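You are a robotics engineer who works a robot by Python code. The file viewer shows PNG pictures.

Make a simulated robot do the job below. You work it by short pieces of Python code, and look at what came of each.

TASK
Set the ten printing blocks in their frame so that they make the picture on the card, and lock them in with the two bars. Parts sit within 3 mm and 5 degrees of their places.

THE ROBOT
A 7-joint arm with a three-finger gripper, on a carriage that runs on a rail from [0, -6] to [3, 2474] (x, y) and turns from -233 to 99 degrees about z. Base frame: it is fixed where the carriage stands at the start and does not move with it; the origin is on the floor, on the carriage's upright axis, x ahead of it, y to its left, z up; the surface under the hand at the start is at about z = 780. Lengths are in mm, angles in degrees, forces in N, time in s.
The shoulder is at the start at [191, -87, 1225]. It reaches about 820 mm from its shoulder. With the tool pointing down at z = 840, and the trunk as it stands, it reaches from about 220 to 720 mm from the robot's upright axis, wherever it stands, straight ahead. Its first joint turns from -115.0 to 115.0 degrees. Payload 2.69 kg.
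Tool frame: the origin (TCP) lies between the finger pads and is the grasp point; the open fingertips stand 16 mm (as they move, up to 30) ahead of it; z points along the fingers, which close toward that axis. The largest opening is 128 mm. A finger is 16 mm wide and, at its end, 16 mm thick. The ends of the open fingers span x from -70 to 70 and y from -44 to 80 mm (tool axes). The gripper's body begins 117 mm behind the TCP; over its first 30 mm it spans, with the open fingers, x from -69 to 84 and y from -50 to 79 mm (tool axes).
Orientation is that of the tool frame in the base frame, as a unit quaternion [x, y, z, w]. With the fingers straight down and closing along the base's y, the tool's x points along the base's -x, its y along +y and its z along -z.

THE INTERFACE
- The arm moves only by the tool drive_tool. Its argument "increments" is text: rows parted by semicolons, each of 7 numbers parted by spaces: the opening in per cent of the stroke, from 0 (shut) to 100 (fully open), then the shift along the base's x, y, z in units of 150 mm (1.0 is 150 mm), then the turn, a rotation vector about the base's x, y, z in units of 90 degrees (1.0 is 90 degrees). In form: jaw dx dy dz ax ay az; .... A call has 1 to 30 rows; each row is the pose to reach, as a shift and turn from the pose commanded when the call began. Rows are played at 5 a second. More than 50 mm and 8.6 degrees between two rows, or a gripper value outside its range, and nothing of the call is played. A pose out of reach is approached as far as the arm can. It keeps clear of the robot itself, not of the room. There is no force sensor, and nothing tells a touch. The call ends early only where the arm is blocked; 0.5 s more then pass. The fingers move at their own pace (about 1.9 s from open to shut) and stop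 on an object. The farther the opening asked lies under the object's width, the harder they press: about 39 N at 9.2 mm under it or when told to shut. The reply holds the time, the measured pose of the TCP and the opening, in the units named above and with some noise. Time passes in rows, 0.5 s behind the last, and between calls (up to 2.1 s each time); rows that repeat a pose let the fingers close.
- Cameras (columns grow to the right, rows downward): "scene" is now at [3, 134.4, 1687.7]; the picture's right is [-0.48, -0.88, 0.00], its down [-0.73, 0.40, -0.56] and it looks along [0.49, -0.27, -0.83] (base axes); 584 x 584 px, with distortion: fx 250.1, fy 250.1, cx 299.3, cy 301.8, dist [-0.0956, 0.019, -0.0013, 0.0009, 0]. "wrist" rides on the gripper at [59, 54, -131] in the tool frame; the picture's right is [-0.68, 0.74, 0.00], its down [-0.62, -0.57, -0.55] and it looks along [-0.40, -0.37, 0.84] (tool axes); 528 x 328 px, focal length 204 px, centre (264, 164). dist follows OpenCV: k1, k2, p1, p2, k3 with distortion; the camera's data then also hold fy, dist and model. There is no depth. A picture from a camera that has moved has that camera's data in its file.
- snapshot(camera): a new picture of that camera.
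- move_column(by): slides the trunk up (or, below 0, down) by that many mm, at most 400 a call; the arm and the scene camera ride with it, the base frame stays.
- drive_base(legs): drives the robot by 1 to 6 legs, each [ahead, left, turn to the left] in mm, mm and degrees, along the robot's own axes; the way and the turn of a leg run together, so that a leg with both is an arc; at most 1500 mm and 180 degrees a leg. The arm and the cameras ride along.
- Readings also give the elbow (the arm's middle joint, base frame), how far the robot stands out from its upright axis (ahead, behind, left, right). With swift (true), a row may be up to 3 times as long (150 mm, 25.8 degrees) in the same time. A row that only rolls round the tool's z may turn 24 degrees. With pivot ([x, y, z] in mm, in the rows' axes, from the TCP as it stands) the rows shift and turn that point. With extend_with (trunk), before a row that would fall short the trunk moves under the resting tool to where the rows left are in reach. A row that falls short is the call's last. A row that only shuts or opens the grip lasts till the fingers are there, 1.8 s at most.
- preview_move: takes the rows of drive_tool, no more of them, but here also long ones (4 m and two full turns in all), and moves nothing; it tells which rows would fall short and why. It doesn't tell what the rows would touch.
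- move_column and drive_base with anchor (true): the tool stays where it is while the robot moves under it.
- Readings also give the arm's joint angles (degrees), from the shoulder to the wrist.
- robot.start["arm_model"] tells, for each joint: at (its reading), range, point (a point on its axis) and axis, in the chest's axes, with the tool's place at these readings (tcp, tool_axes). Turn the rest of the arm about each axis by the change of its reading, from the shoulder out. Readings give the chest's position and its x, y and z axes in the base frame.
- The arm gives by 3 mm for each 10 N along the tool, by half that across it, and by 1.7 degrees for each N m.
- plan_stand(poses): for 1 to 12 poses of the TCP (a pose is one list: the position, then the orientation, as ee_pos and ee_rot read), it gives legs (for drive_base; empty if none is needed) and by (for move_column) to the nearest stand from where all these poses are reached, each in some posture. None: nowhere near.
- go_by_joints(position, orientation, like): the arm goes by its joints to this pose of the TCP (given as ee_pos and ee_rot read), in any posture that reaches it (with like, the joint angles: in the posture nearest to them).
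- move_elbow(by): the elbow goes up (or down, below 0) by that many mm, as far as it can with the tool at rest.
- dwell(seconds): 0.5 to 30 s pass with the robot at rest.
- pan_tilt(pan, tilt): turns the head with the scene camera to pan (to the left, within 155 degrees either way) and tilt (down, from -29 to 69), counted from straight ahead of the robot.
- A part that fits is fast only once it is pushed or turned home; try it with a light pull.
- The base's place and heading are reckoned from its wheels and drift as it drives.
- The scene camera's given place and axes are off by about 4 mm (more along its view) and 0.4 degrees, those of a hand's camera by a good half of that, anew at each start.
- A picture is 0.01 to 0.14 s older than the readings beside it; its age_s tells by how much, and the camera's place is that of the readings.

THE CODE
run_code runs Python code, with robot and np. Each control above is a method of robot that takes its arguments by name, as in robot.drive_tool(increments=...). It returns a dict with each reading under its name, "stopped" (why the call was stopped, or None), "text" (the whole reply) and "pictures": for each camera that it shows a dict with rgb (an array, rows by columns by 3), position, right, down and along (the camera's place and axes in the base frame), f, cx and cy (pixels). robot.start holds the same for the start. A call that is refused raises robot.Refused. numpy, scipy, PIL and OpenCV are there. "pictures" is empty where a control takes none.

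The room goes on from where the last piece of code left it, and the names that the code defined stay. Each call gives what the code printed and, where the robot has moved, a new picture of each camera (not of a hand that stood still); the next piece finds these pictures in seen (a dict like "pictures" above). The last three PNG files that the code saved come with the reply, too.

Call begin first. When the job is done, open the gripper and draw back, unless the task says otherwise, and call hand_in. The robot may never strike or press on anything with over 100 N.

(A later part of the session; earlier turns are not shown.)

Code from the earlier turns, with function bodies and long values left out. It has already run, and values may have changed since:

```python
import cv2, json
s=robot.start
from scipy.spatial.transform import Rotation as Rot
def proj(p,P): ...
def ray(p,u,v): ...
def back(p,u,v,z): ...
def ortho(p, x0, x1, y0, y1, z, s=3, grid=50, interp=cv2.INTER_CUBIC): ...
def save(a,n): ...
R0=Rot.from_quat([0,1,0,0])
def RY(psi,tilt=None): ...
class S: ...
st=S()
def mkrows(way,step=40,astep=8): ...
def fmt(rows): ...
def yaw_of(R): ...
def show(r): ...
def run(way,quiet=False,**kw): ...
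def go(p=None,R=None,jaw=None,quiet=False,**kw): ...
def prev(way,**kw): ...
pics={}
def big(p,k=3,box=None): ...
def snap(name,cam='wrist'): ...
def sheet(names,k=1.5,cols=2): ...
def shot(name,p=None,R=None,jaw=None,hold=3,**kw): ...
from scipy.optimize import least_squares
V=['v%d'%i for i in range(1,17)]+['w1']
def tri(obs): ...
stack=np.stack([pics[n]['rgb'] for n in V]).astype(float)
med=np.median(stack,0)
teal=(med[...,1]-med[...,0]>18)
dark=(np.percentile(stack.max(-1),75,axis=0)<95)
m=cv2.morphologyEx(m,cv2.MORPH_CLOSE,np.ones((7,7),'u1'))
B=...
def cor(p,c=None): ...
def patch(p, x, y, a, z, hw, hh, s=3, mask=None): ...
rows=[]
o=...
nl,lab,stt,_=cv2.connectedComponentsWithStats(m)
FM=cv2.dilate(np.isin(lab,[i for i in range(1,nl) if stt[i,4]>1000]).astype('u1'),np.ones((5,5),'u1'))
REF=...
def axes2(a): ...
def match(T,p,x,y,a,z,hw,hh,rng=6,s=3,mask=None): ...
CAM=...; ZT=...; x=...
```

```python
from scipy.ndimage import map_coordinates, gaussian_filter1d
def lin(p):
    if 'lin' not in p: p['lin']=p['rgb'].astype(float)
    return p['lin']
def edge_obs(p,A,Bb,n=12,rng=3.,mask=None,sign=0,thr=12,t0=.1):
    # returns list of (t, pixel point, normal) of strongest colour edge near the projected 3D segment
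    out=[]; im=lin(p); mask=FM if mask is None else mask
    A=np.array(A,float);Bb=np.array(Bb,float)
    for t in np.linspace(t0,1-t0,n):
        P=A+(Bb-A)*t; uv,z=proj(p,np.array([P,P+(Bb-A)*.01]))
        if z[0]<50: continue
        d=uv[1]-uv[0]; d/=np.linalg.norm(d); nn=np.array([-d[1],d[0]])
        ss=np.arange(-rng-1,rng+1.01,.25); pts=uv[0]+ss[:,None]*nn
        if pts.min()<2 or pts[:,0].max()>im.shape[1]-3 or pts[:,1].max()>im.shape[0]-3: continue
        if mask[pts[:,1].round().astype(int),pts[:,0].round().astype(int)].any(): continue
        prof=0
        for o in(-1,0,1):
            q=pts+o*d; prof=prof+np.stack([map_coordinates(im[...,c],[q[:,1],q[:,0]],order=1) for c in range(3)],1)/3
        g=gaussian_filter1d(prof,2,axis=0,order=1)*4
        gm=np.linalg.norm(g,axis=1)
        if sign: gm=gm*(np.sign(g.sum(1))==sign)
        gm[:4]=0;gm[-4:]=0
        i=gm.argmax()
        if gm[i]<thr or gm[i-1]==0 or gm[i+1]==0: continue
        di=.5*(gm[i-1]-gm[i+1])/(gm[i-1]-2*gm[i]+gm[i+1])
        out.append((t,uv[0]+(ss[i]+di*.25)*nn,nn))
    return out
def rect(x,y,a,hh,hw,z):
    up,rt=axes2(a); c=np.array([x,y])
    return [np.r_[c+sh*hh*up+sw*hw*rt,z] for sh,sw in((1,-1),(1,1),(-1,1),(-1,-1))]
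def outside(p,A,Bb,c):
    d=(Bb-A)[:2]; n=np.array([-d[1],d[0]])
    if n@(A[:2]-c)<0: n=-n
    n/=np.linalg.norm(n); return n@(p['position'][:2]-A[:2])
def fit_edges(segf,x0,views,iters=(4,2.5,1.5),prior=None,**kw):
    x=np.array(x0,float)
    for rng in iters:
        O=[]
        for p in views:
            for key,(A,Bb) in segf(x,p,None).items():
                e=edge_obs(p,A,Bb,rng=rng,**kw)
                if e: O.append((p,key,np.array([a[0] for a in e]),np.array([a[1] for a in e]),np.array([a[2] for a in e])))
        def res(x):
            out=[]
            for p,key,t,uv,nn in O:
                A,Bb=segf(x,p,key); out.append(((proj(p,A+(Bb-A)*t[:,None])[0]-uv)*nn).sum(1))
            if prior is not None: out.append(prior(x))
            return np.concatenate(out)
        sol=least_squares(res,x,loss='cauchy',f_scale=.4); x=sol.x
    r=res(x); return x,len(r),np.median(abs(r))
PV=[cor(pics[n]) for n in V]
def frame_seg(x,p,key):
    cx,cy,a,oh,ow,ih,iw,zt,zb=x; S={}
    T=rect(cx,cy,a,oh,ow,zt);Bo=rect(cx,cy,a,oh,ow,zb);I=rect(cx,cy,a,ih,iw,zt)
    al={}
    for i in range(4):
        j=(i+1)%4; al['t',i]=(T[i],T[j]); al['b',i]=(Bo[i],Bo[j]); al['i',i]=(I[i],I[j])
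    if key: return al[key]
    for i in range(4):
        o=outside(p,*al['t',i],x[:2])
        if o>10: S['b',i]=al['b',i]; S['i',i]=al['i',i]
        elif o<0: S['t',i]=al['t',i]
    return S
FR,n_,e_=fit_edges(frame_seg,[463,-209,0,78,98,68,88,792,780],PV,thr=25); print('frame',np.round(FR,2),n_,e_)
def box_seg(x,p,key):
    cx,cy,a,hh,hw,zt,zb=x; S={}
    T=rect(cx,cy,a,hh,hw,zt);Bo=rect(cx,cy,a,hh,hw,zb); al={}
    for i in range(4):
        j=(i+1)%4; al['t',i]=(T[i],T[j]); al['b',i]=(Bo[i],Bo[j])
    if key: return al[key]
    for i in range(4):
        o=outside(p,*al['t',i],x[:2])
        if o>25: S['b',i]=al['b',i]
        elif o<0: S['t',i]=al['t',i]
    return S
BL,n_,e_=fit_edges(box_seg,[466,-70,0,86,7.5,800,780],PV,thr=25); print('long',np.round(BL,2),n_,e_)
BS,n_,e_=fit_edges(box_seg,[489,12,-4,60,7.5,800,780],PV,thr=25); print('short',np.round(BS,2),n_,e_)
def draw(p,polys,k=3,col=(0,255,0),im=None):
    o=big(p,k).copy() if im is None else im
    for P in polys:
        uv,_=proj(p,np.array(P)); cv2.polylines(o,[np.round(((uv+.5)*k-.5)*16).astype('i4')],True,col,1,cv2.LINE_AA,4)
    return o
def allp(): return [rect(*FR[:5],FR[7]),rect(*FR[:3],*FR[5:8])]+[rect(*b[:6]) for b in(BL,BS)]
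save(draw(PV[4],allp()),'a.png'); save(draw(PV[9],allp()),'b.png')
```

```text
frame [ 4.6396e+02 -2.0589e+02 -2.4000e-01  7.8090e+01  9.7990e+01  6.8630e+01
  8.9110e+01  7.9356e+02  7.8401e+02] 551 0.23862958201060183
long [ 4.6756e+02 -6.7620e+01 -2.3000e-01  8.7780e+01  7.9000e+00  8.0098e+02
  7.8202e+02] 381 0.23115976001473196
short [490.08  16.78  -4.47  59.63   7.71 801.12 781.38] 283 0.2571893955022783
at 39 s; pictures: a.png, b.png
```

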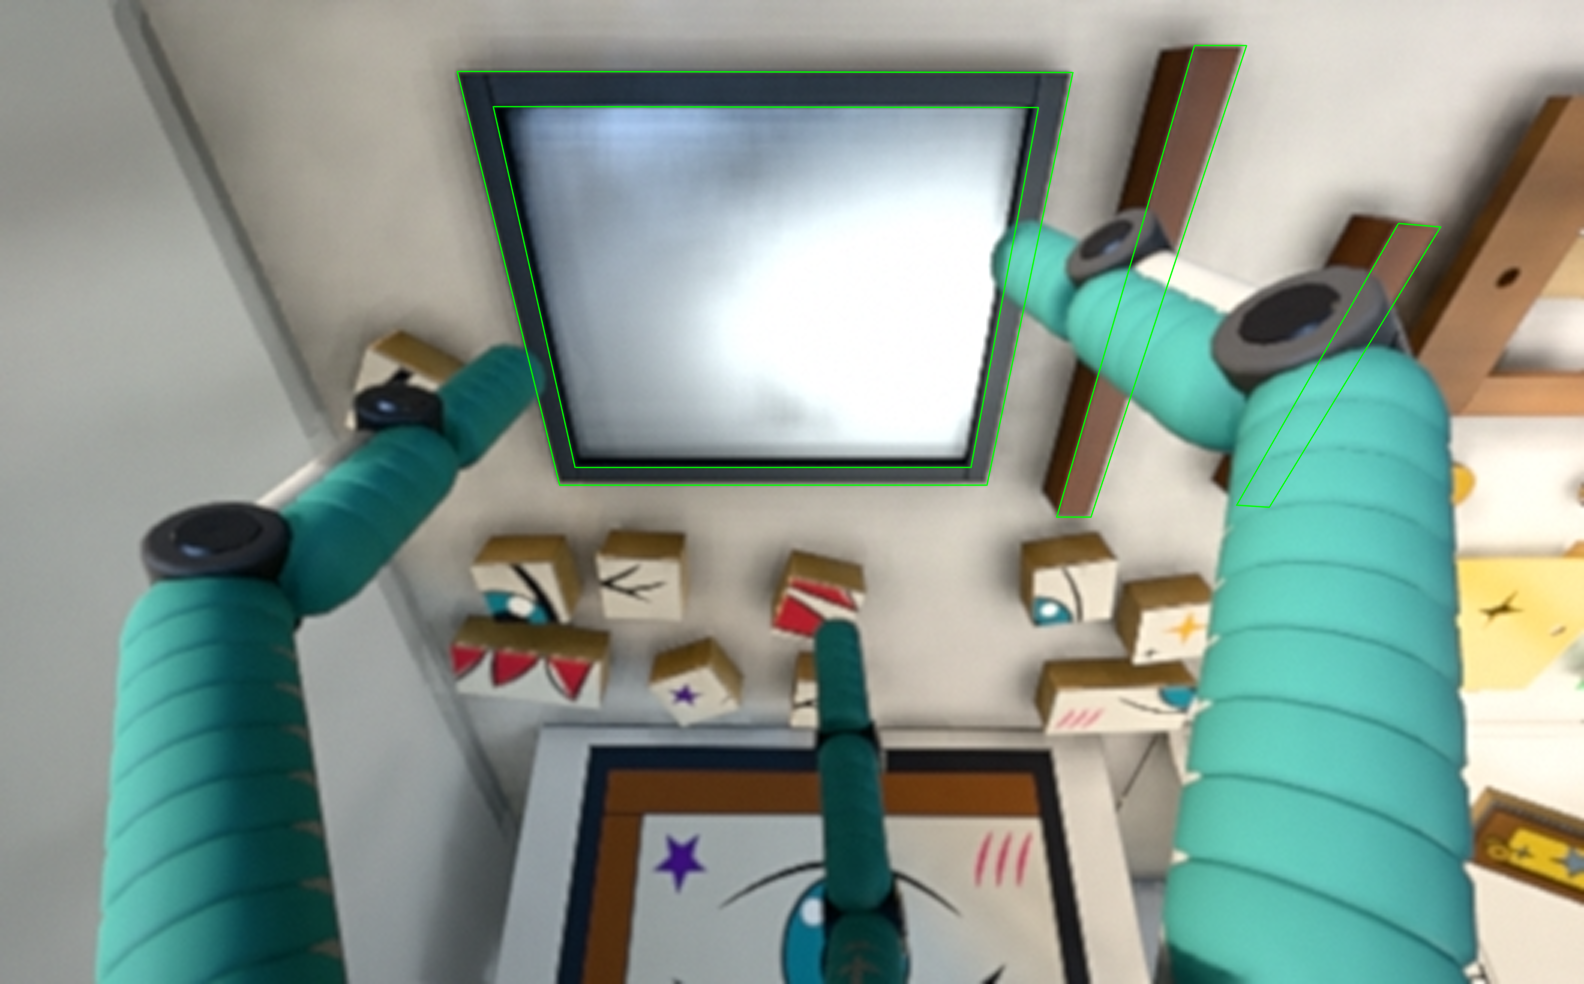

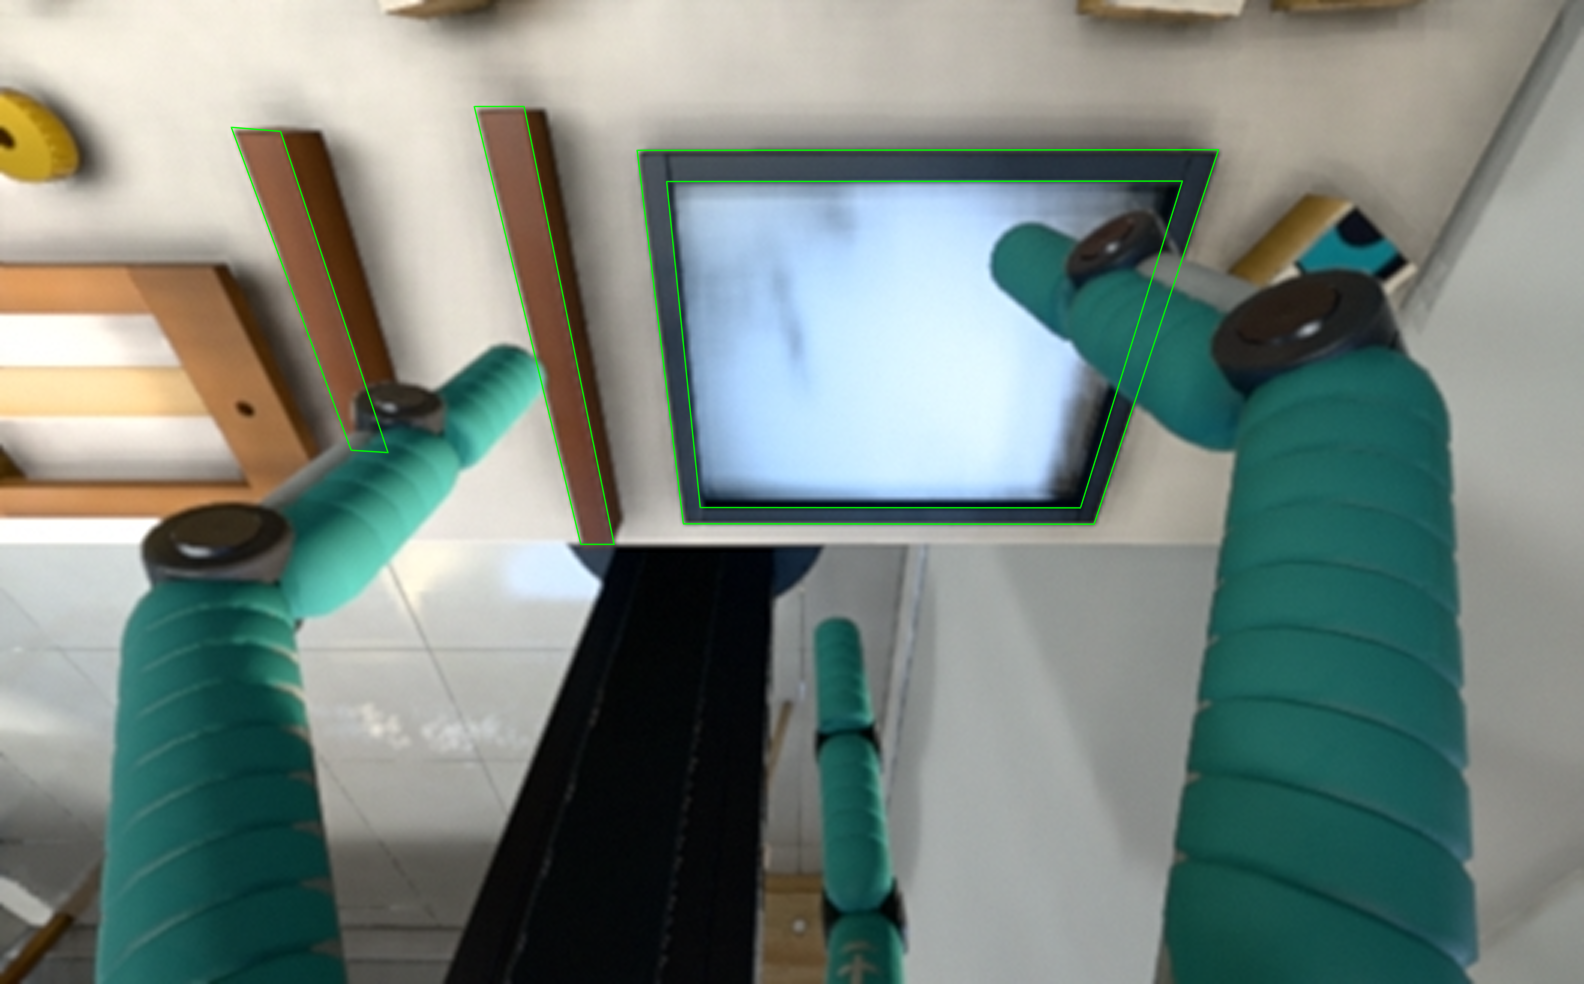

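```python
np.set_printoptions(suppress=True,precision=2,linewidth=160)
save(big(pics['v6'],4,(0,40,330,328)),'a.png')
save(big(pics['v16_s'] if 'v16_s' in pics else seen['scene'],5,(280,180,480,400)),'b.png')
save(big(pics['v2'],3),'c.png')
w0=cor(pics['w0'])
print('sill corner', tri([(w0,(731/3,481/3)),(seen['scene'],(369,280))]))
print('wall foot',back(w0,740/3,170/3,0),back(PV[5],50,92,0))
```

```text
sill corner [ 403.58 -379.95  944.33]
wall foot [ 331.45 -388.28    0.  ] [-578.12 -417.78    0.  ]
at 39 s; pictures: a.png, b.png, c.png
```

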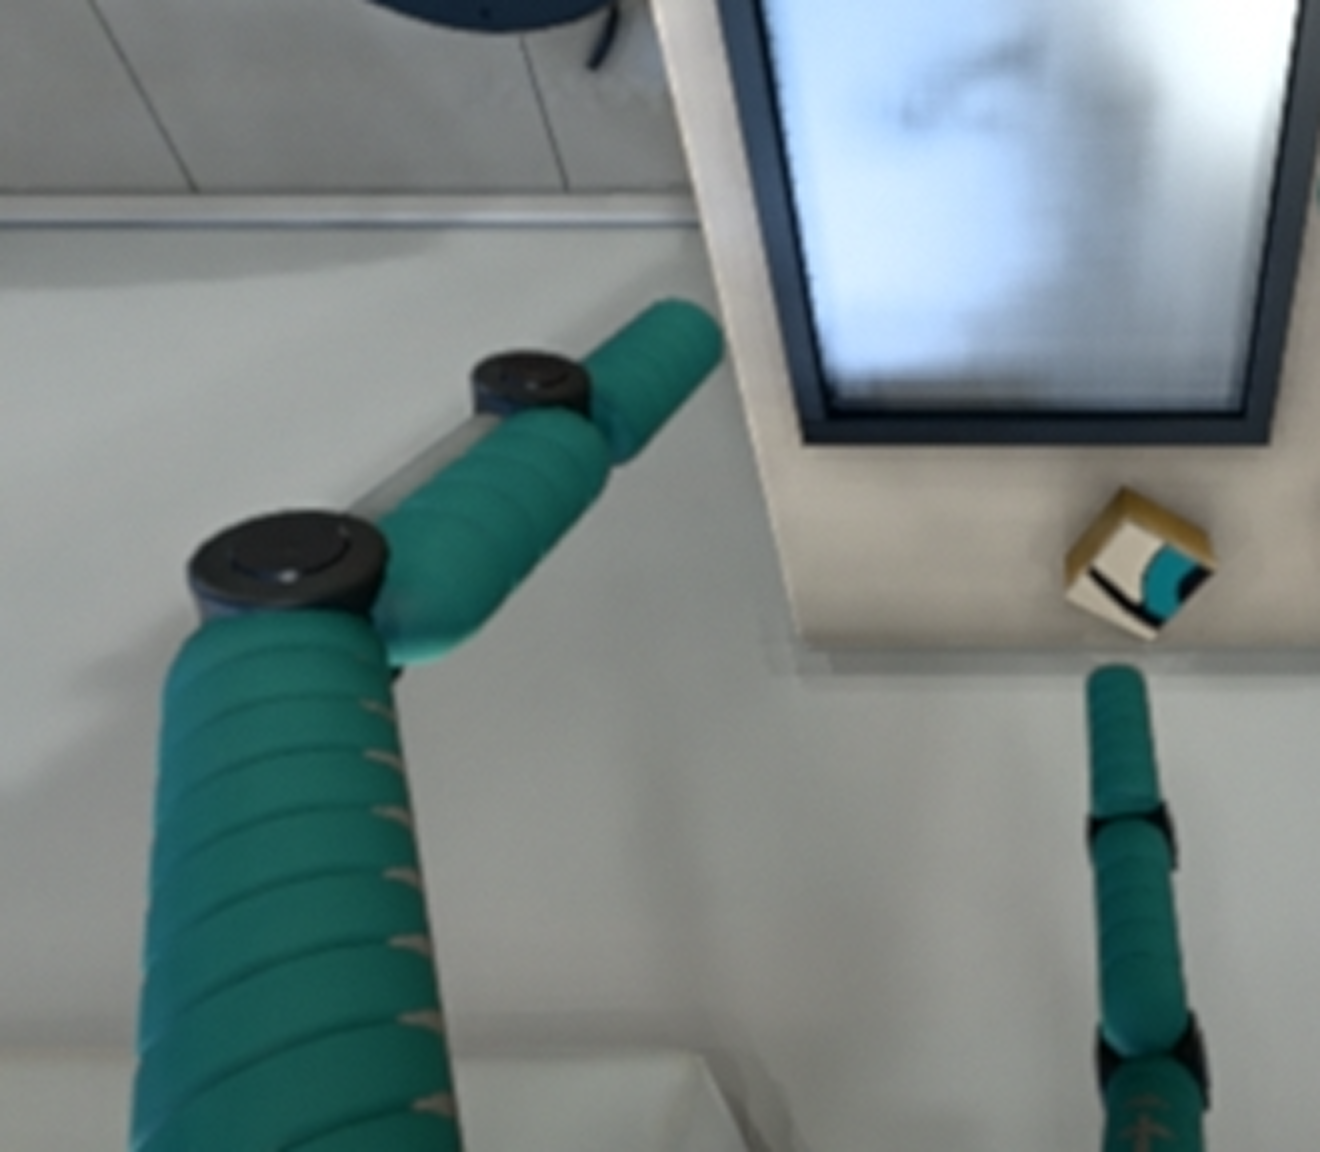

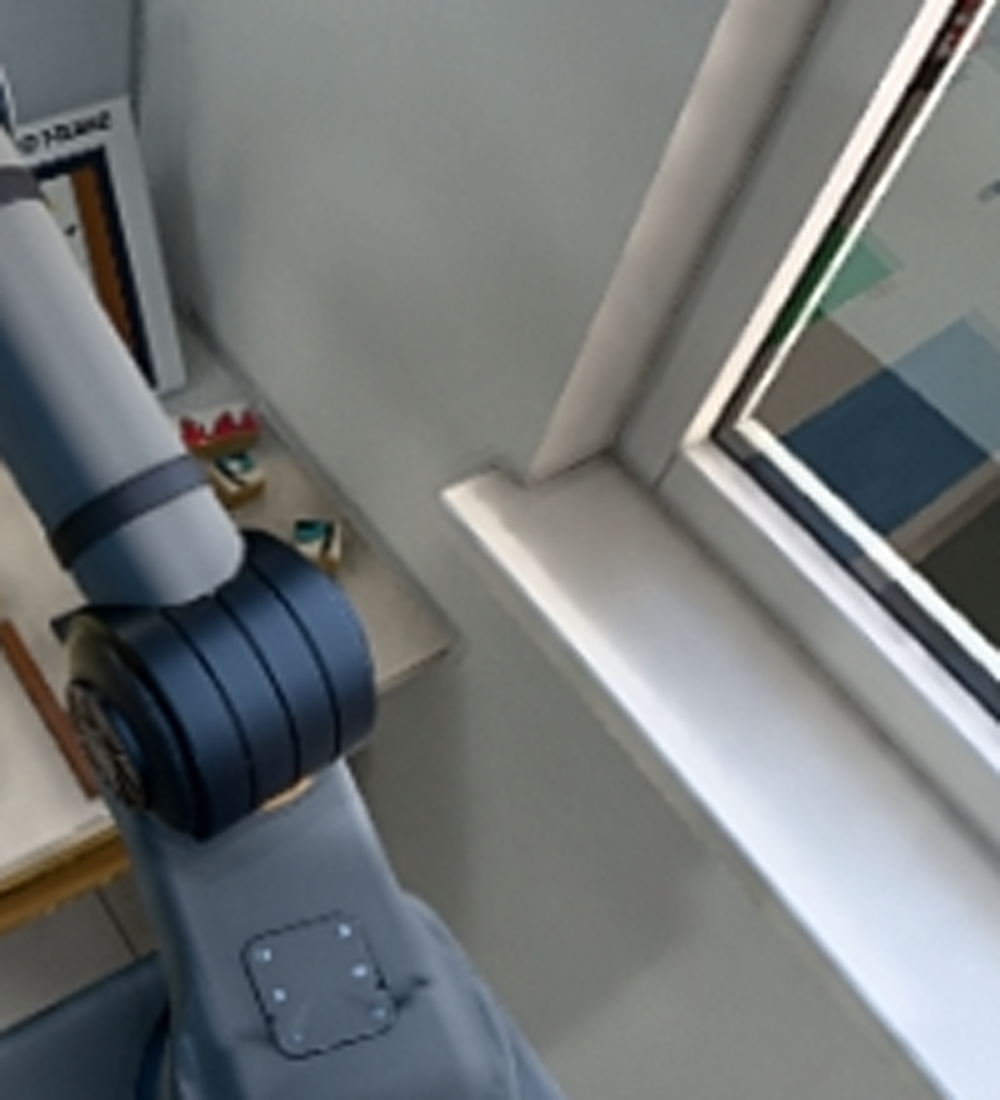

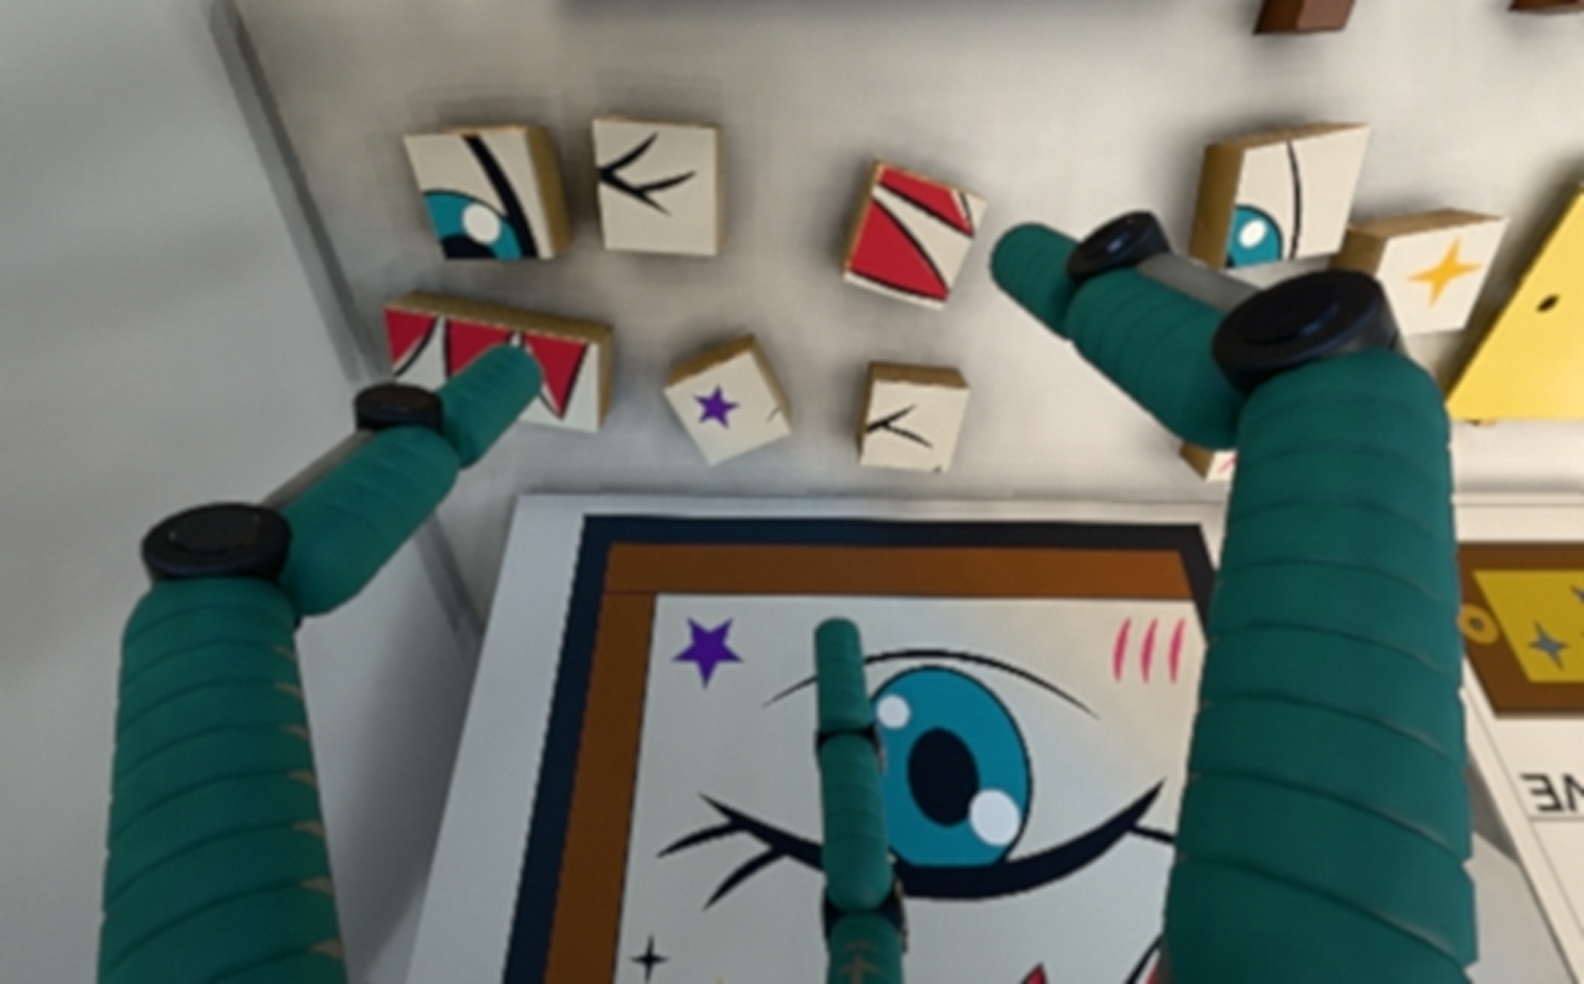

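```python
sc=seen['scene']
print('sill corner', tri([(w0,(731/3,481/3)),(PV[5],(700/4,40+1052/4))]))
print('sill at wall', tri([(w0,(652/3,551/3)),(sc,(280+497/5,180+470/5))]),tri([(w0,(598/3,531/3)),(sc,(280+527/5,180+486/5))]))
print('baseboard foot',back(PV[5],500/4,40+192/4,0),'table edge',back(PV[5],1000/4,40+648/4,781))
pc=cor(pics['card'])
def cp(x,y): return (140+(1299-x+.5)/5-.5,30+(999-y+.5)/5-.5)
print('card top r',tri([(pc,cp(1160,50)),(sc,(200+632/6,190+64/6))]),'top l',tri([(pc,cp(160,50)),(sc,(200+175/6,190+207/6))]))
print('card bottom',back(PV[1],520/3,495/3,781),back(PV[1],1200/3,502/3,781))
go([500,-150,920],42.7)
for j in(100,70,55,45,38,30,20,10,0):
    go(jaw=j,quiet=True); r=robot.dwell(seconds=.5); st.last=r; snap('j%d'%j); print(j,r['finger_gap'],r['ee_pos'],r['time_s'])
save(sheet(['j70','j55','j45','j38']),'a.png'); save(sheet(['j30','j20','j10','j0']),'b.png')
```

```text
sill corner [ 398.74 -367.57  952.71]
sill at wall [ 422.55 -465.38  911.29] [ 379.74 -448.52  946.83]
baseboard foot [-203.58 -400.13    0.  ] table edge [ 447.2 -408.1  781. ]
card top r [ 845.63 -352.27 1030.63] top l [ 858.29   -9.44 1029.51]
card bottom [ 734.37 -358.66  781.  ] [739.53 -23.75 781.  ]
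t 42.3 pos [500.2, -151.1, 920.5] err [ 0.2 -1.1  0.5] rot [42.6 -0.1 -0.2] gap 127.9 J [18.9, -0.1, 43.4, 124.2, -4.2, 14.1, -64.2] stop None
100 127.9 [500.3, -151.1, 920.4] 43.2
70 90.0 [500.3, -151.1, 920.5] 44.7
55 69.9 [500.3, -151.1, 920.4] 46.0
45 58.0 [500.3, -151.1, 920.4] 47.1
38 48.6 [500.3, -151.1, 920.4] 48.3
30 38.1 [500.3, -151.1, 920.4] 49.3
20 26.2 [500.3, -151.1, 920.4] 50.4
10 12.9 [500.3, -151.1, 920.4] 51.5
0 2.2 [500.3, -151.1, 920.4] 52.6
at 53 s; pictures: scene, wrist, a.png, b.png
```

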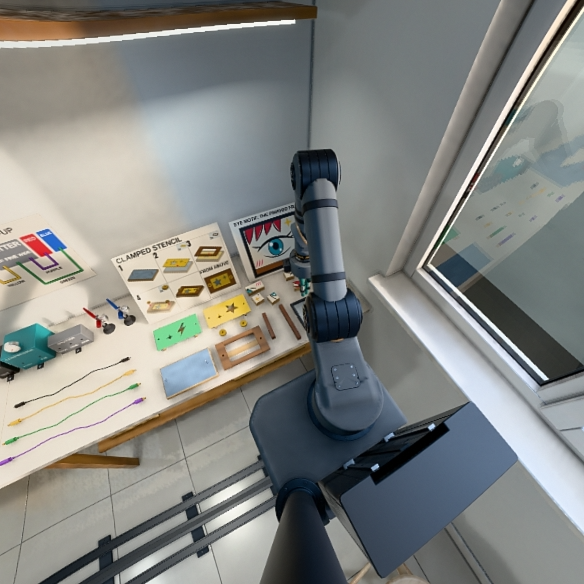

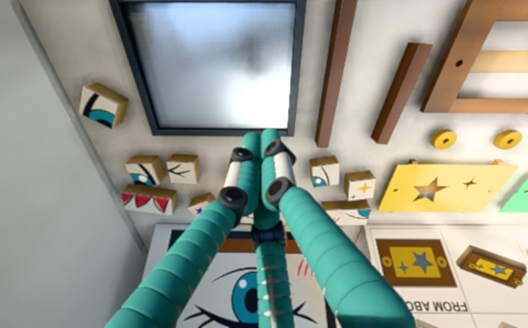

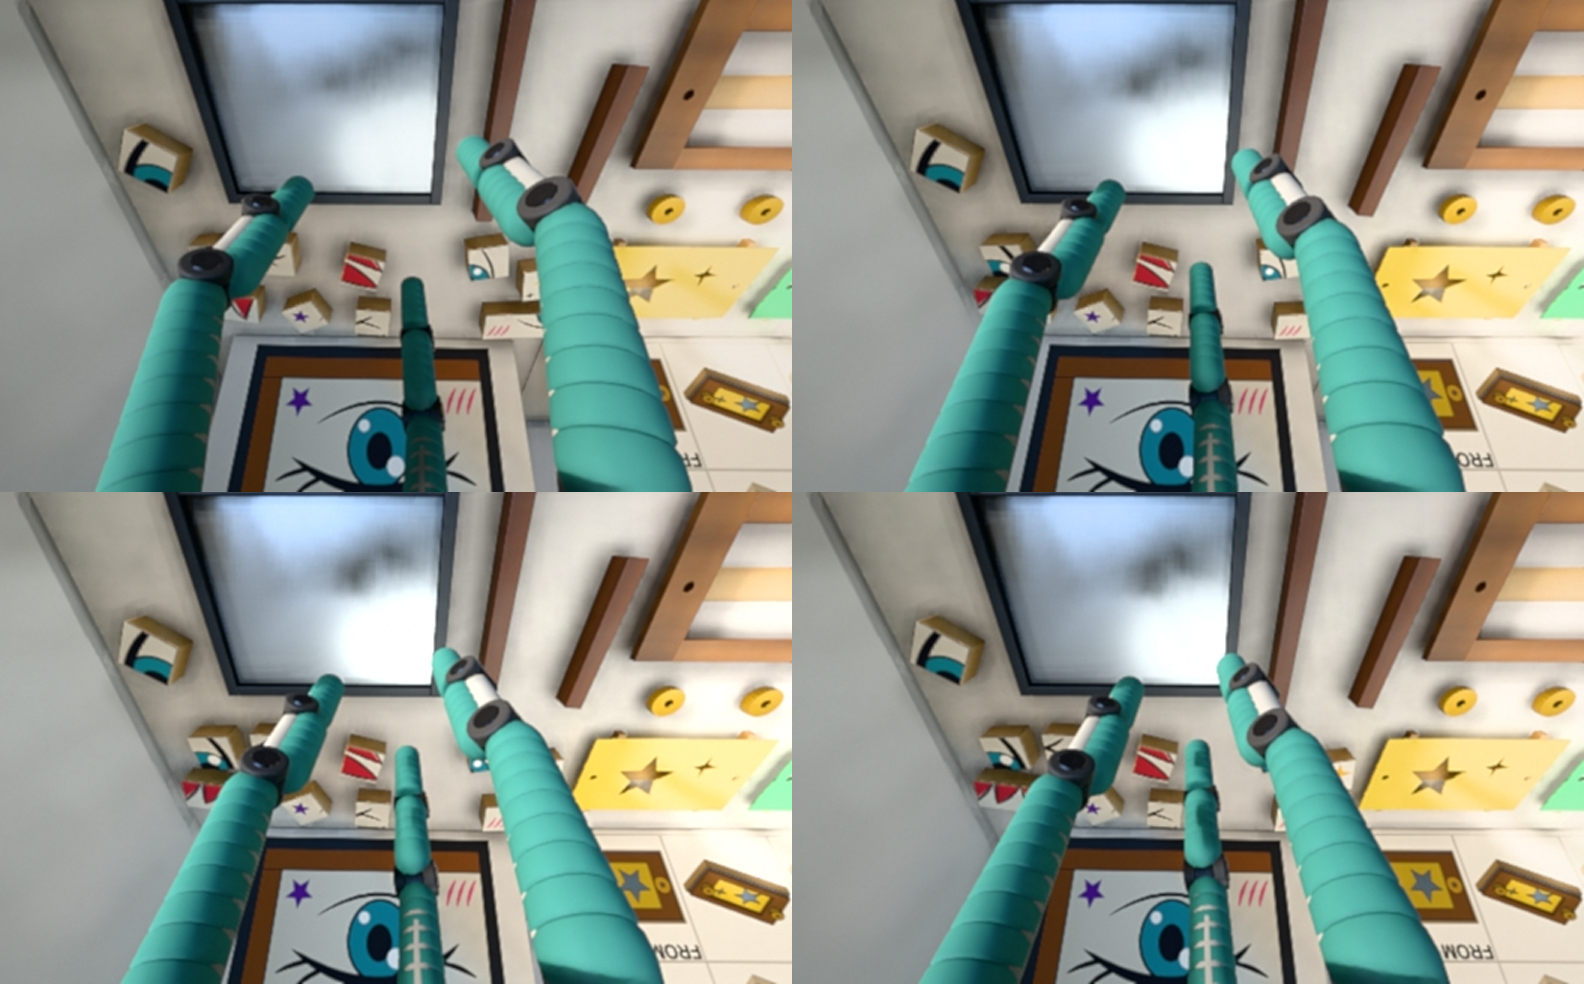

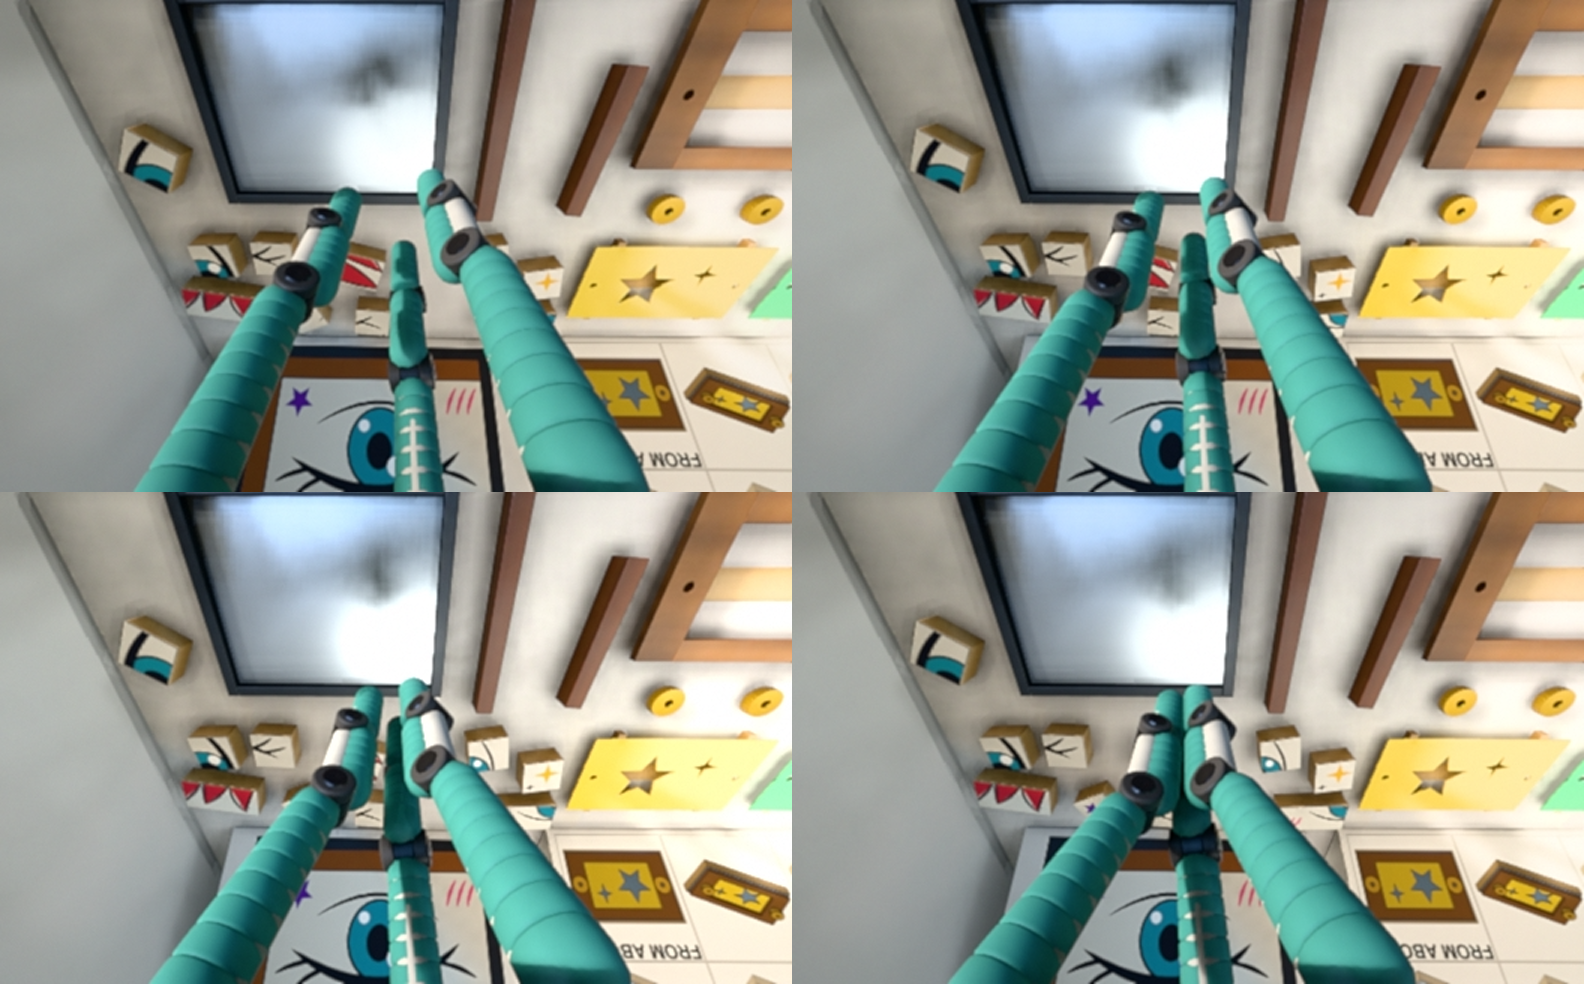

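```python
def toolcam(p):
    p=cor(p); R=Rot.from_quat(p['ee_rot']).as_matrix(); q=dict(p)
    q['position']=R.T@(p['position']-np.array(p['ee_pos']))
    for k in('right','down','along'): q[k]=R.T@p[k]
    return q
tc=[toolcam(pics[n]) for n in V]
TC=dict(tc[0])
for k in('position','right','down','along'): TC[k]=np.mean([t[k] for t in tc],0); print(k,TC[k],np.std([t[k] for t in tc],0))
def sil(C,r,angs):
    d=C-TC['position']; L=np.linalg.norm(d); d/=L
    e1=np.array([0,0,1.])-d*d[2]; e1/=np.linalg.norm(e1); e2=np.cross(d,e1)
    return np.array([C+r*(np.cos(a)*e1+np.sin(a)*e2) for a in np.radians(angs)])
PH=np.radians([90,210,330])
tiles=[]
for j in(100,70,55,45,38,30,20,10,0):
    p=pics['j%d'%j]; Rr=p['finger_gap']/2+8; im=p['rgb'].astype(float); g=(im[...,1]-im[...,0])/(im[...,1]+im[...,0]+10)
    zs=np.arange(10,36,.25); out=[]; best=[]
    for ph in PH:
        sc_=[]
        for z in zs:
            C=np.array([Rr*np.cos(ph),Rr*np.sin(ph),z-8]); an=np.arange(-50,51,5)
            a,_=proj(TC,sil(C,7.2,an)); b,_=proj(TC,sil(C,8.8,an))
            f=lambda q:np.stack([map_coordinates(im[...,c],[q[:,1],q[:,0]],order=1) for c in range(3)])
            sc_.append(np.linalg.norm(f(a)-f(b),axis=0).mean()*np.clip(map_coordinates(g,[a[:,1],a[:,0]],order=1).mean(),0,.15))
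        best.append(zs[np.argmax(sc_)])
    print(j,p['finger_gap'],best)
    q=dict(TC); q['rgb']=p['rgb']; row=[]
    for ph in PH:
        C=np.array([Rr*np.cos(ph),Rr*np.sin(ph),np.median(best)-8])
        o=draw(q,[sil(C,8,np.arange(0,360,10))],k=4,col=(255,0,0)); u,v=(proj(TC,C)[0]*4).astype(int); row.append(o[v-75:v+75,u-75:u+75])
    tiles.append(np.vstack(row))
save(np.hstack(tiles),'a.png')
```

```text
position [  58.35   55.53 -130.66] [1.13 1.31 0.69]
right [-0.68  0.73 -0.  ] [0. 0. 0.]
down [-0.61 -0.57 -0.55] [0. 0. 0.]
along [-0.4  -0.37  0.84] [0. 0. 0.]
100 127.9 [np.float64(20.0), np.float64(17.75), np.float64(19.0)]
70 90.0 [np.float64(28.5), np.float64(28.5), np.float64(29.25)]
55 69.9 [np.float64(32.5), np.float64(31.25), np.float64(31.75)]
45 58.0 [np.float64(33.75), np.float64(32.25), np.float64(32.75)]
38 48.6 [np.float64(32.5), np.float64(32.25), np.float64(32.75)]
30 38.1 [np.float64(31.75), np.float64(32.5), np.float64(33.0)]
20 26.2 [np.float64(31.0), np.float64(31.75), np.float64(32.75)]
10 12.9 [np.float64(30.0), np.float64(30.75), np.float64(35.75)]
0 2.2 [np.float64(31.75), np.float64(10.0), np.float64(31.5)]
at 53 s; pictures: a.png
```

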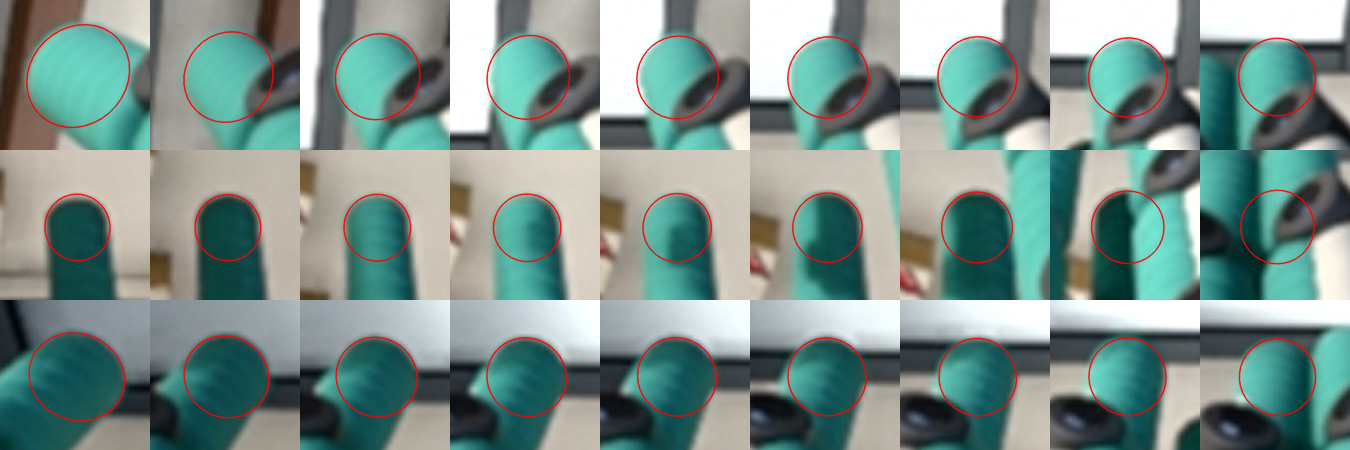

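```python
def camM(p):
    M=np.stack([p['right'],p['down'],p['along']],1); U,_,Vt=np.linalg.svd(M); return U@Vt
p0=pics['w0']; M0=R0.as_matrix().T@camM(p0); t0=R0.as_matrix().T@(p0['position']-np.array(s['ee_pos'])); print(t0,M0)
for n in V[:-1]+['j100','j70','j0']:
    p=pics[n]; Rt=camM(p)@M0.T; tp=p['position']-Rt@t0
    print(n,'read-cmd',np.array(p['ee_pos'])-p['cmd_p'],'cam-cmd',tp-p['cmd_p'],'rot',np.degrees((Rot.from_matrix(Rt)*p['cmd_R'].inv()).as_rotvec()), 'rot read',np.degrees((Rot.from_quat(p['ee_rot'])*p['cmd_R'].inv()).as_rotvec()))
print(x[28:].reshape(-1,6))
for i in range(3): print(robot.snapshot(camera='wrist')['pictures']['wrist']['position'])
```

```text
[  59.5   54.8 -130.6] [[-0.68 -0.62 -0.4 ]
 [ 0.74 -0.56 -0.37]
 [ 0.   -0.55  0.84]]
v1 read-cmd [-0.1  2.   1.3] cam-cmd [1.53 1.68 1.15] rot [ 0.12 -0.11 -0.12] rot read [ 0.04 -0.11 -0.14]
v2 read-cmd [1.6 2.  1.7] cam-cmd [-0.31  2.58  0.08] rot [0.25 0.09 0.09] rot read [ 0.04 -0.11 -0.03]
v3 read-cmd [ 1.  -1.3  0.1] cam-cmd [-1.01 -0.85  0.26] rot [ 0.09 -0.05 -0.1 ] rot read [-0.06 -0.15 -0.14]
v4 read-cmd [-0.6  0.1  0.5] cam-cmd [0.66 1.17 0.47] rot [ 0.13 -0.12 -0.01] rot read [-0.02 -0.26 -0.14]
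v5 read-cmd [2.3 2.1 0.1] cam-cmd [ 1.79  1.66 -0.36] rot [ 0.16  0.05 -0.06] rot read [ 0.04 -0.11 -0.14]
v6 read-cmd [1.5 0.5 0.2] cam-cmd [-0.21 -0.29 -0.23] rot [ 0.31 -0.01 -0.08] rot read [ 0.3   0.12 -0.24]
v7 read-cmd [ 0.3  1.2 -1.3] cam-cmd [-0.45  1.55  0.15] rot [0.11 0.12 0.1 ] rot read [0.09 0.21 0.01]
v8 read-cmd [ 1.8 -0.3 -0.6] cam-cmd [ 1.98 -1.09 -0.35] rot [ 0.17 -0.01  0.06] rot read [ 0.05  0.1  -0.09]
v9 read-cmd [-0.6  0.8 -0.3] cam-cmd [ 1.48  1.59 -0.83] rot [ 0.17 -0.21  0.3 ] rot read [-0.05 -0.1   0.27]
v10 read-cmd [-0.6  0.1 -0.9] cam-cmd [-1.94  0.12 -0.69] rot [ 0.18 -0.07 -0.21] rot read [ 0.36  0.02 -0.25]
v11 read-cmd [ 1.6 -1.1 -1.7] cam-cmd [-1.31  0.57 -1.41] rot [ 0.01 -0.08 -0.02] rot read [ 0.06  0.15 -0.14]
v12 read-cmd [0.6 0.  1.5] cam-cmd [0.44 0.52 0.16] rot [ 0.02 -0.1  -0.11] rot read [ 0.11  0.04 -0.14]
v13 read-cmd [ 0.5  0.4 -0.1] cam-cmd [-0.43  1.61 -0.45] rot [-0.03  0.09  0.25] rot read [-0.11  0.05  0.12]
v14 read-cmd [2.3 1.6 0.8] cam-cmd [0.25 3.63 1.7 ] rot [-0.07  0.06  0.24] rot read [-0.   -0.    0.12]
v15 read-cmd [0.6 2.5 1.4] cam-cmd [-2.09  3.24  0.86] rot [0.11 0.13 0.16] rot read [ 0.1  -0.05  0.01]
v16 read-cmd [ 0.9 -1.   1.5] cam-cmd [1.55 0.45 1.31] rot [-0.06  0.16  0.  ] rot read [0.05 0.1  0.01]
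j100 read-cmd [ 0.3 -1.1  0.4] cam-cmd [-0.64  1.12  1.1 ] rot [-0.14  0.14  0.12] rot read [-0.3   0.13  0.12]
j70 read-cmd [ 0.3 -1.1  0.5] cam-cmd [-0.63  1.12  1.1 ] rot [-0.15  0.14  0.12] rot read [-0.3   0.13  0.12]
j0 read-cmd [ 0.3 -1.1  0.4] cam-cmd [-0.63  1.12  1.1 ] rot [-0.15  0.14  0.12] rot read [-0.3   0.13  0.12]
[[ 0.34 -0.31 -0.57  0.12  0.02  0.01]
 [-0.17  1.04 -0.18 -0.07 -0.08  0.05]
 [-0.05  0.31  0.72 -0.11  0.03  0.01]
 [ 0.03 -0.21 -0.01  0.04  0.01  0.02]
 [ 0.34  0.27 -0.13 -0.1   0.09 -0.03]
 [ 0.19 -0.28 -0.08  0.04  0.04 -0.03]
 [ 0.02 -0.12  1.07  0.02  0.04 -0.02]
 [-0.42 -0.09 -0.01  0.03 -0.03 -0.04]
 [-0.43  0.32  0.19 -0.05 -0.15  0.03]
 [ 0.   -0.    0.    0.   -0.   -0.  ]
 [ 0.24 -0.31  0.33  0.03 -0.01  0.05]
 [-0.18  0.12  0.02 -0.02 -0.03 -0.01]
 [-0.06  0.03 -0.01  0.01  0.01 -0.02]
 [ 0.01 -0.16 -0.18  0.03 -0.02  0.02]
 [-1.18 -0.04 -0.26  0.02 -0.12 -0.03]
 [ 0.33 -0.08  0.02  0.01  0.06 -0.  ]
 [ 0.25  0.15 -0.09 -0.06  0.04  0.01]]
[ 418.8 -148.8 1051.9]
[ 418.8 -148.8 1051.9]
[ 418.8 -148.8 1051.9]
at 53 s; pictures: none, as the robot has not moved
```

```python
def q_(R): return list(np.round(R.as_quat(),5))
poses=[[661,-345,815,*q_(RY(0))],[661,-345,900,*q_(RY(0))],[700,-10,815,*q_(RY(0))],[400,-200,815,*q_(RY(0))],[400,-130,880,*q_(RY(0))],[700,-255,815,*q_(RY(0))]]
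print(robot.plan_stand(poses=poses)['text'])
prev([dict(p=P[:3],R=RY(0)) for P in poses])
```

```text
legs: None
by: None
would fall short: row 1, 2, 6 (row 1: the arm can't take that pose from this posture; short by 35.0 mm and 5.0 degrees; no clear posture reaches the last pose from here; it does with the tool turned by [0.0, -15.0, 0.0] degrees about the base axes; with extend_with the robot looks for a place from which the rows are in reach)
at 53 s; pictures: scene, wrist
```

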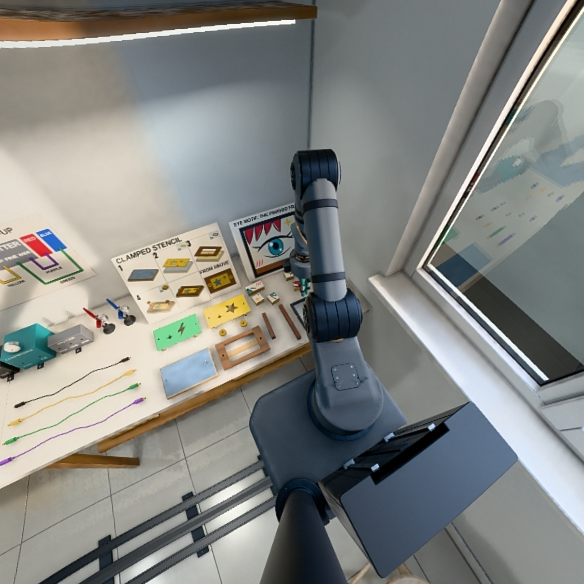

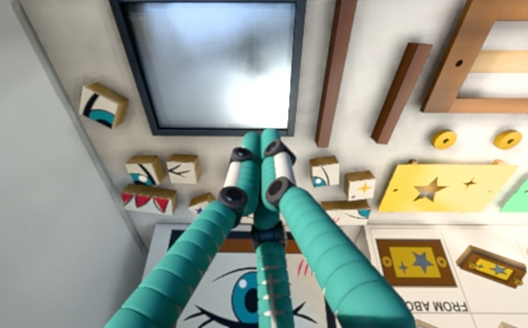

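```python
AM=s['arm_model']; AT=np.array(AM['at']); PT=np.array(AM['point']); AX=np.array(AM['axis']); RG=np.array(AM['range'])
def fk(J,cz=1245.,full=False):
    R=np.eye(3); t=np.zeros(3); pts=[]
    for i in range(7):
        pts.append(R@PT[i]+t+[0,1.4,cz])
        Ri=Rot.from_rotvec(AX[i]/np.linalg.norm(AX[i])*np.radians(J[i]-AT[i])).as_matrix()
        t=t+R@(PT[i]-Ri@PT[i]); R=R@Ri
    p=R@np.array(AM['tcp'])+t+[0,1.4,cz]; Rt=R@np.array(AM['tool_axes']).T
    return (p,Rt,np.array(pts)) if full else (p,Rt)
print(fk(pics['v2']['J'],full=True),pics['v2']['ee_pos'])
def ik(p,R,cz,J0=(20,5,65,70,-10,45,-40)):
    def f(J):
        a,b=fk(J,cz); return np.r_[a-p,np.degrees((Rot.from_matrix(b)*R.inv()).as_rotvec())*10,(J-J0)*.002]
    so=least_squares(f,np.array(J0,float),bounds=(RG[:,0],RG[:,1])); return so.x,np.linalg.norm(so.fun[:6])
for cz in(1245,1180,1120,1060,1000):
    for tl in(0,5,10):
        J,e=ik(np.array([661,-345,818.]),RY(0,np.array([-.45,-.89,0])*tl),cz); print(cz,tl,J,round(e,1))
```

```text
(array([ 651.27, -226.83,  900.88]), array([[-0.74, -0.68, -0.  ],
       [-0.68,  0.74,  0.  ],
       [-0.  ,  0.  , -1.  ]]), array([[  60.  ,    1.4 , 1145.  ],
       [ 209.12,  -47.65, 1225.  ],
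       [ 209.12,  -47.65, 1245.  ],
       [ 469.96, -153.45, 1312.16],
       [ 542.92, -183.09, 1287.79],
       [ 651.31, -227.13, 1180.88],
       [ 651.3 , -227.06, 1110.88]])) [651.6, -228.0, 901.7]
1245 0 [ 29.95   0.02  98.51  15.53 -21.48  76.4  -51.45] 28.4
1245 5 [ 30.06   0.02  99.2   15.53 -19.15  70.51 -49.7 ] 7.5
1245 10 [ 27.16   4.01  88.42  41.87 -10.88  46.25 -44.07] 0.0
1180 0 [ 29.95   0.02  91.76  15.53 -24.81  85.51 -54.78] 16.0
1180 5 [ 28.46   2.11  84.44  32.89 -18.17  67.72 -49.31] 0.0
1180 10 [ 26.12   5.39  75.91  53.84 -10.99  46.91 -44.63] 0.0
1120 0 [ 29.95   0.02  85.38  15.54 -28.22  94.03 -58.18] 10.8
1120 5 [ 27.94   2.79  74.51  40.27 -19.19  70.84 -50.49] 0.0
1120 10 [ 25.97   5.58  67.05  58.18 -12.62  52.25 -46.09] 0.0
1060 0 [ 29.95   0.01  78.95  15.54 -31.96 102.56 -61.92] 11.6
1060 5 [ 28.22   2.43  68.18  39.46 -22.29  79.68 -53.42] 0.0
1060 10 [ 26.31   5.13  60.13  57.96 -15.34  60.8  -48.35] 0.0
1000 0 [ 29.95   0.01  72.6   15.54 -36.04 111.   -66.01] 18.4
1000 5 [ 29.21   1.12  66.25  29.05 -28.53  95.5  -59.22] 0.0
1000 10 [ 27.08   4.12  55.38  53.06 -19.29  72.52 -51.69] 0.0
at 53 s; pictures: none, as the robot has not moved
```

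```python
go([500,-150,1020],jaw=40)
r=robot.move_column(by=-100); print(r['text']); st.last=r
st.p=st.p+[0,0,-100]; show(r)
prev([dict(p=P,R=RY(0)) for P in ([410,-130,825],[410,-280,825],[410,-200,900],[700,-10,820],[690,-180,820],[678,-255,820],[661,-325,820])])
```

```text
t 53.8 pos [500.5, -147.9, 1020.8] err [0.5 2.1 0.8] rot [42.8  0.2 -0.2] gap 51.2 J [22.6, -6.2, 26.0, 123.1, -9.5, 35.8, -68.1] stop None
time_s: 55.5
ee_pos: [500.1, -148.4, 923.0]
ee_rot: [-0.365, 0.931, -0.001, -0.001]
finger_gap: 51.2
joint angles: [22.2, -5.5, 26.0, 123.0, -9.6, 36.0, -68.5]
elbow: [356.9, -106.0, 1382.7]
trunk travel left (down, up): [-757.0, 233.0]
robot x, y, heading: [-0.1, 2.3, 0.1]
stands out: [570.0, 219.0, 2684.0, 219.0]
chest position: [-0.2, 0.4, 1140.9]
chest axes: [[1.0, 0.0, 0.0001], [0.0, 1.0, 0.0], [-0.0001, 0.0, 1.0]]
head pan, tilt: [-28.6, 56.0]
t 55.5 pos [500.1, -148.4, 923.0] err [0.1 1.6 3. ] rot [42.8  0.1 -0.1] gap 51.2 J [22.2, -5.5, 26.0, 123.0, -9.6, 36.0, -68.5] stop None
every row is in reach
at 56 s; pictures: scene, wrist
```

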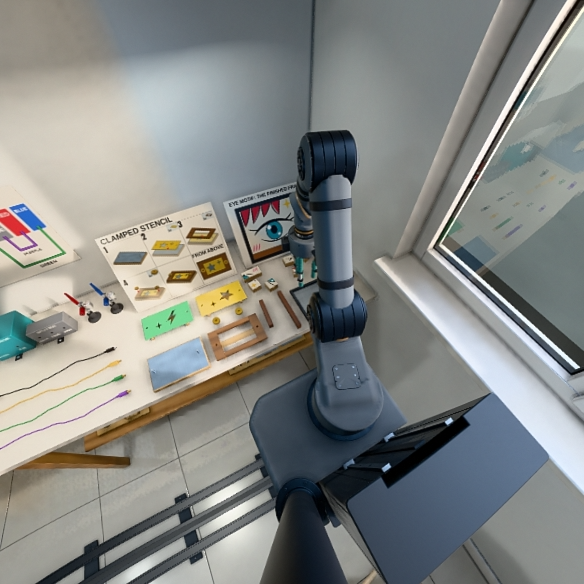

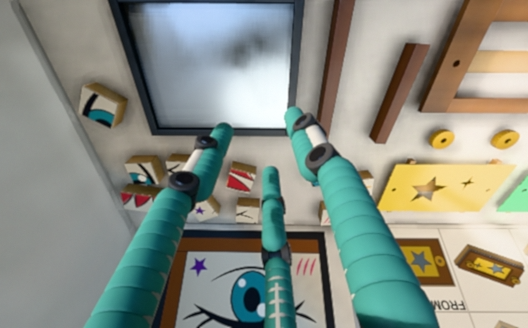

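```python
def camtcp(p):
    Rt=camM(p)@M0.T; return p['position']-Rt@np.array([59,54,-131.]),Rot.from_matrix(Rt)
def rep(n):
    p=pics[n]; tp,Rt=camtcp(p); print(n,'cmd',p['cmd_p'],'read-cmd',np.array(p['ee_pos'])-p['cmd_p'],'cam-cmd',tp-p['cmd_p'],'gap',p['finger_gap'])
for i,P in enumerate([[480,-190,880],[470,-200,860],[464,-206,845],[464,-206,830],[464,-206,824],[464,-206,821],[464,-206,819],[464,-206,817.5],[464,-206,816]]):
    go(P,42.7,quiet=True,hold=1,step=15); snap('t%d'%i); rep('t%d'%i)
print(st.last['text'])
save(big(pics['t8']),'a.png')
```

```text
t0 cmd [ 480. -190.  880.] read-cmd [-0.4  2.3  1.4] cam-cmd [-1.28  4.02  1.24] gap 51.2
t1 cmd [ 470. -200.  860.] read-cmd [0.2 1.9 1.1] cam-cmd [-0.95  2.93  1.06] gap 51.2
t2 cmd [ 464. -206.  845.] read-cmd [-0.8  1.9 -0.1] cam-cmd [-1.78  1.71  0.67] gap 51.2
t3 cmd [ 464. -206.  830.] read-cmd [0.3 3.4 1.4] cam-cmd [-0.25  2.81  0.5 ] gap 51.2
t4 cmd [ 464. -206.  824.] read-cmd [0.6 1.4 1.7] cam-cmd [-0.57  3.7   1.15] gap 51.2
t5 cmd [ 464. -206.  821.] read-cmd [-0.1  1.8  2.1] cam-cmd [-1.66  1.18 -0.13] gap 51.2
t6 cmd [ 464. -206.  819.] read-cmd [0.5 1.7 1.7] cam-cmd [-0.21  1.77  1.02] gap 51.2
t7 cmd [ 464.  -206.   817.5] read-cmd [-0.1  1.2  1.9] cam-cmd [-2.16  1.75  0.91] gap 51.2
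t8 cmd [ 464. -206.  816.] read-cmd [-0.6  3.1  0.3] cam-cmd [-1.93  2.19 -0.51] gap 51.2
time_s: 61.9
ee_pos: [463.4, -202.9, 816.3]
ee_rot: [-0.366, 0.931, -0.001, -0.001]
finger_gap: 51.2
joint angles: [28.5, -2.6, 44.3, 127.0, -3.7, 10.1, -70.0]
elbow: [400.8, -172.9, 1322.6]
joints allow a turn about the tool's z of: [260.0, -110.0]
trunk travel left (down, up): [-757.0, 233.0]
robot x, y, heading: [-0.1, 2.3, 0.1]
stands out: [535.0, 219.0, 2684.0, 275.0]
chest position: [0.0, 0.4, 1140.8]
chest axes: [[1.0, 0.0, -0.0001], [0.0, 1.0, 0.0], [0.0001, 0.0, 1.0]]
head pan, tilt: [-28.6, 56.0]
at 62 s; pictures: scene, wrist, a.png
```

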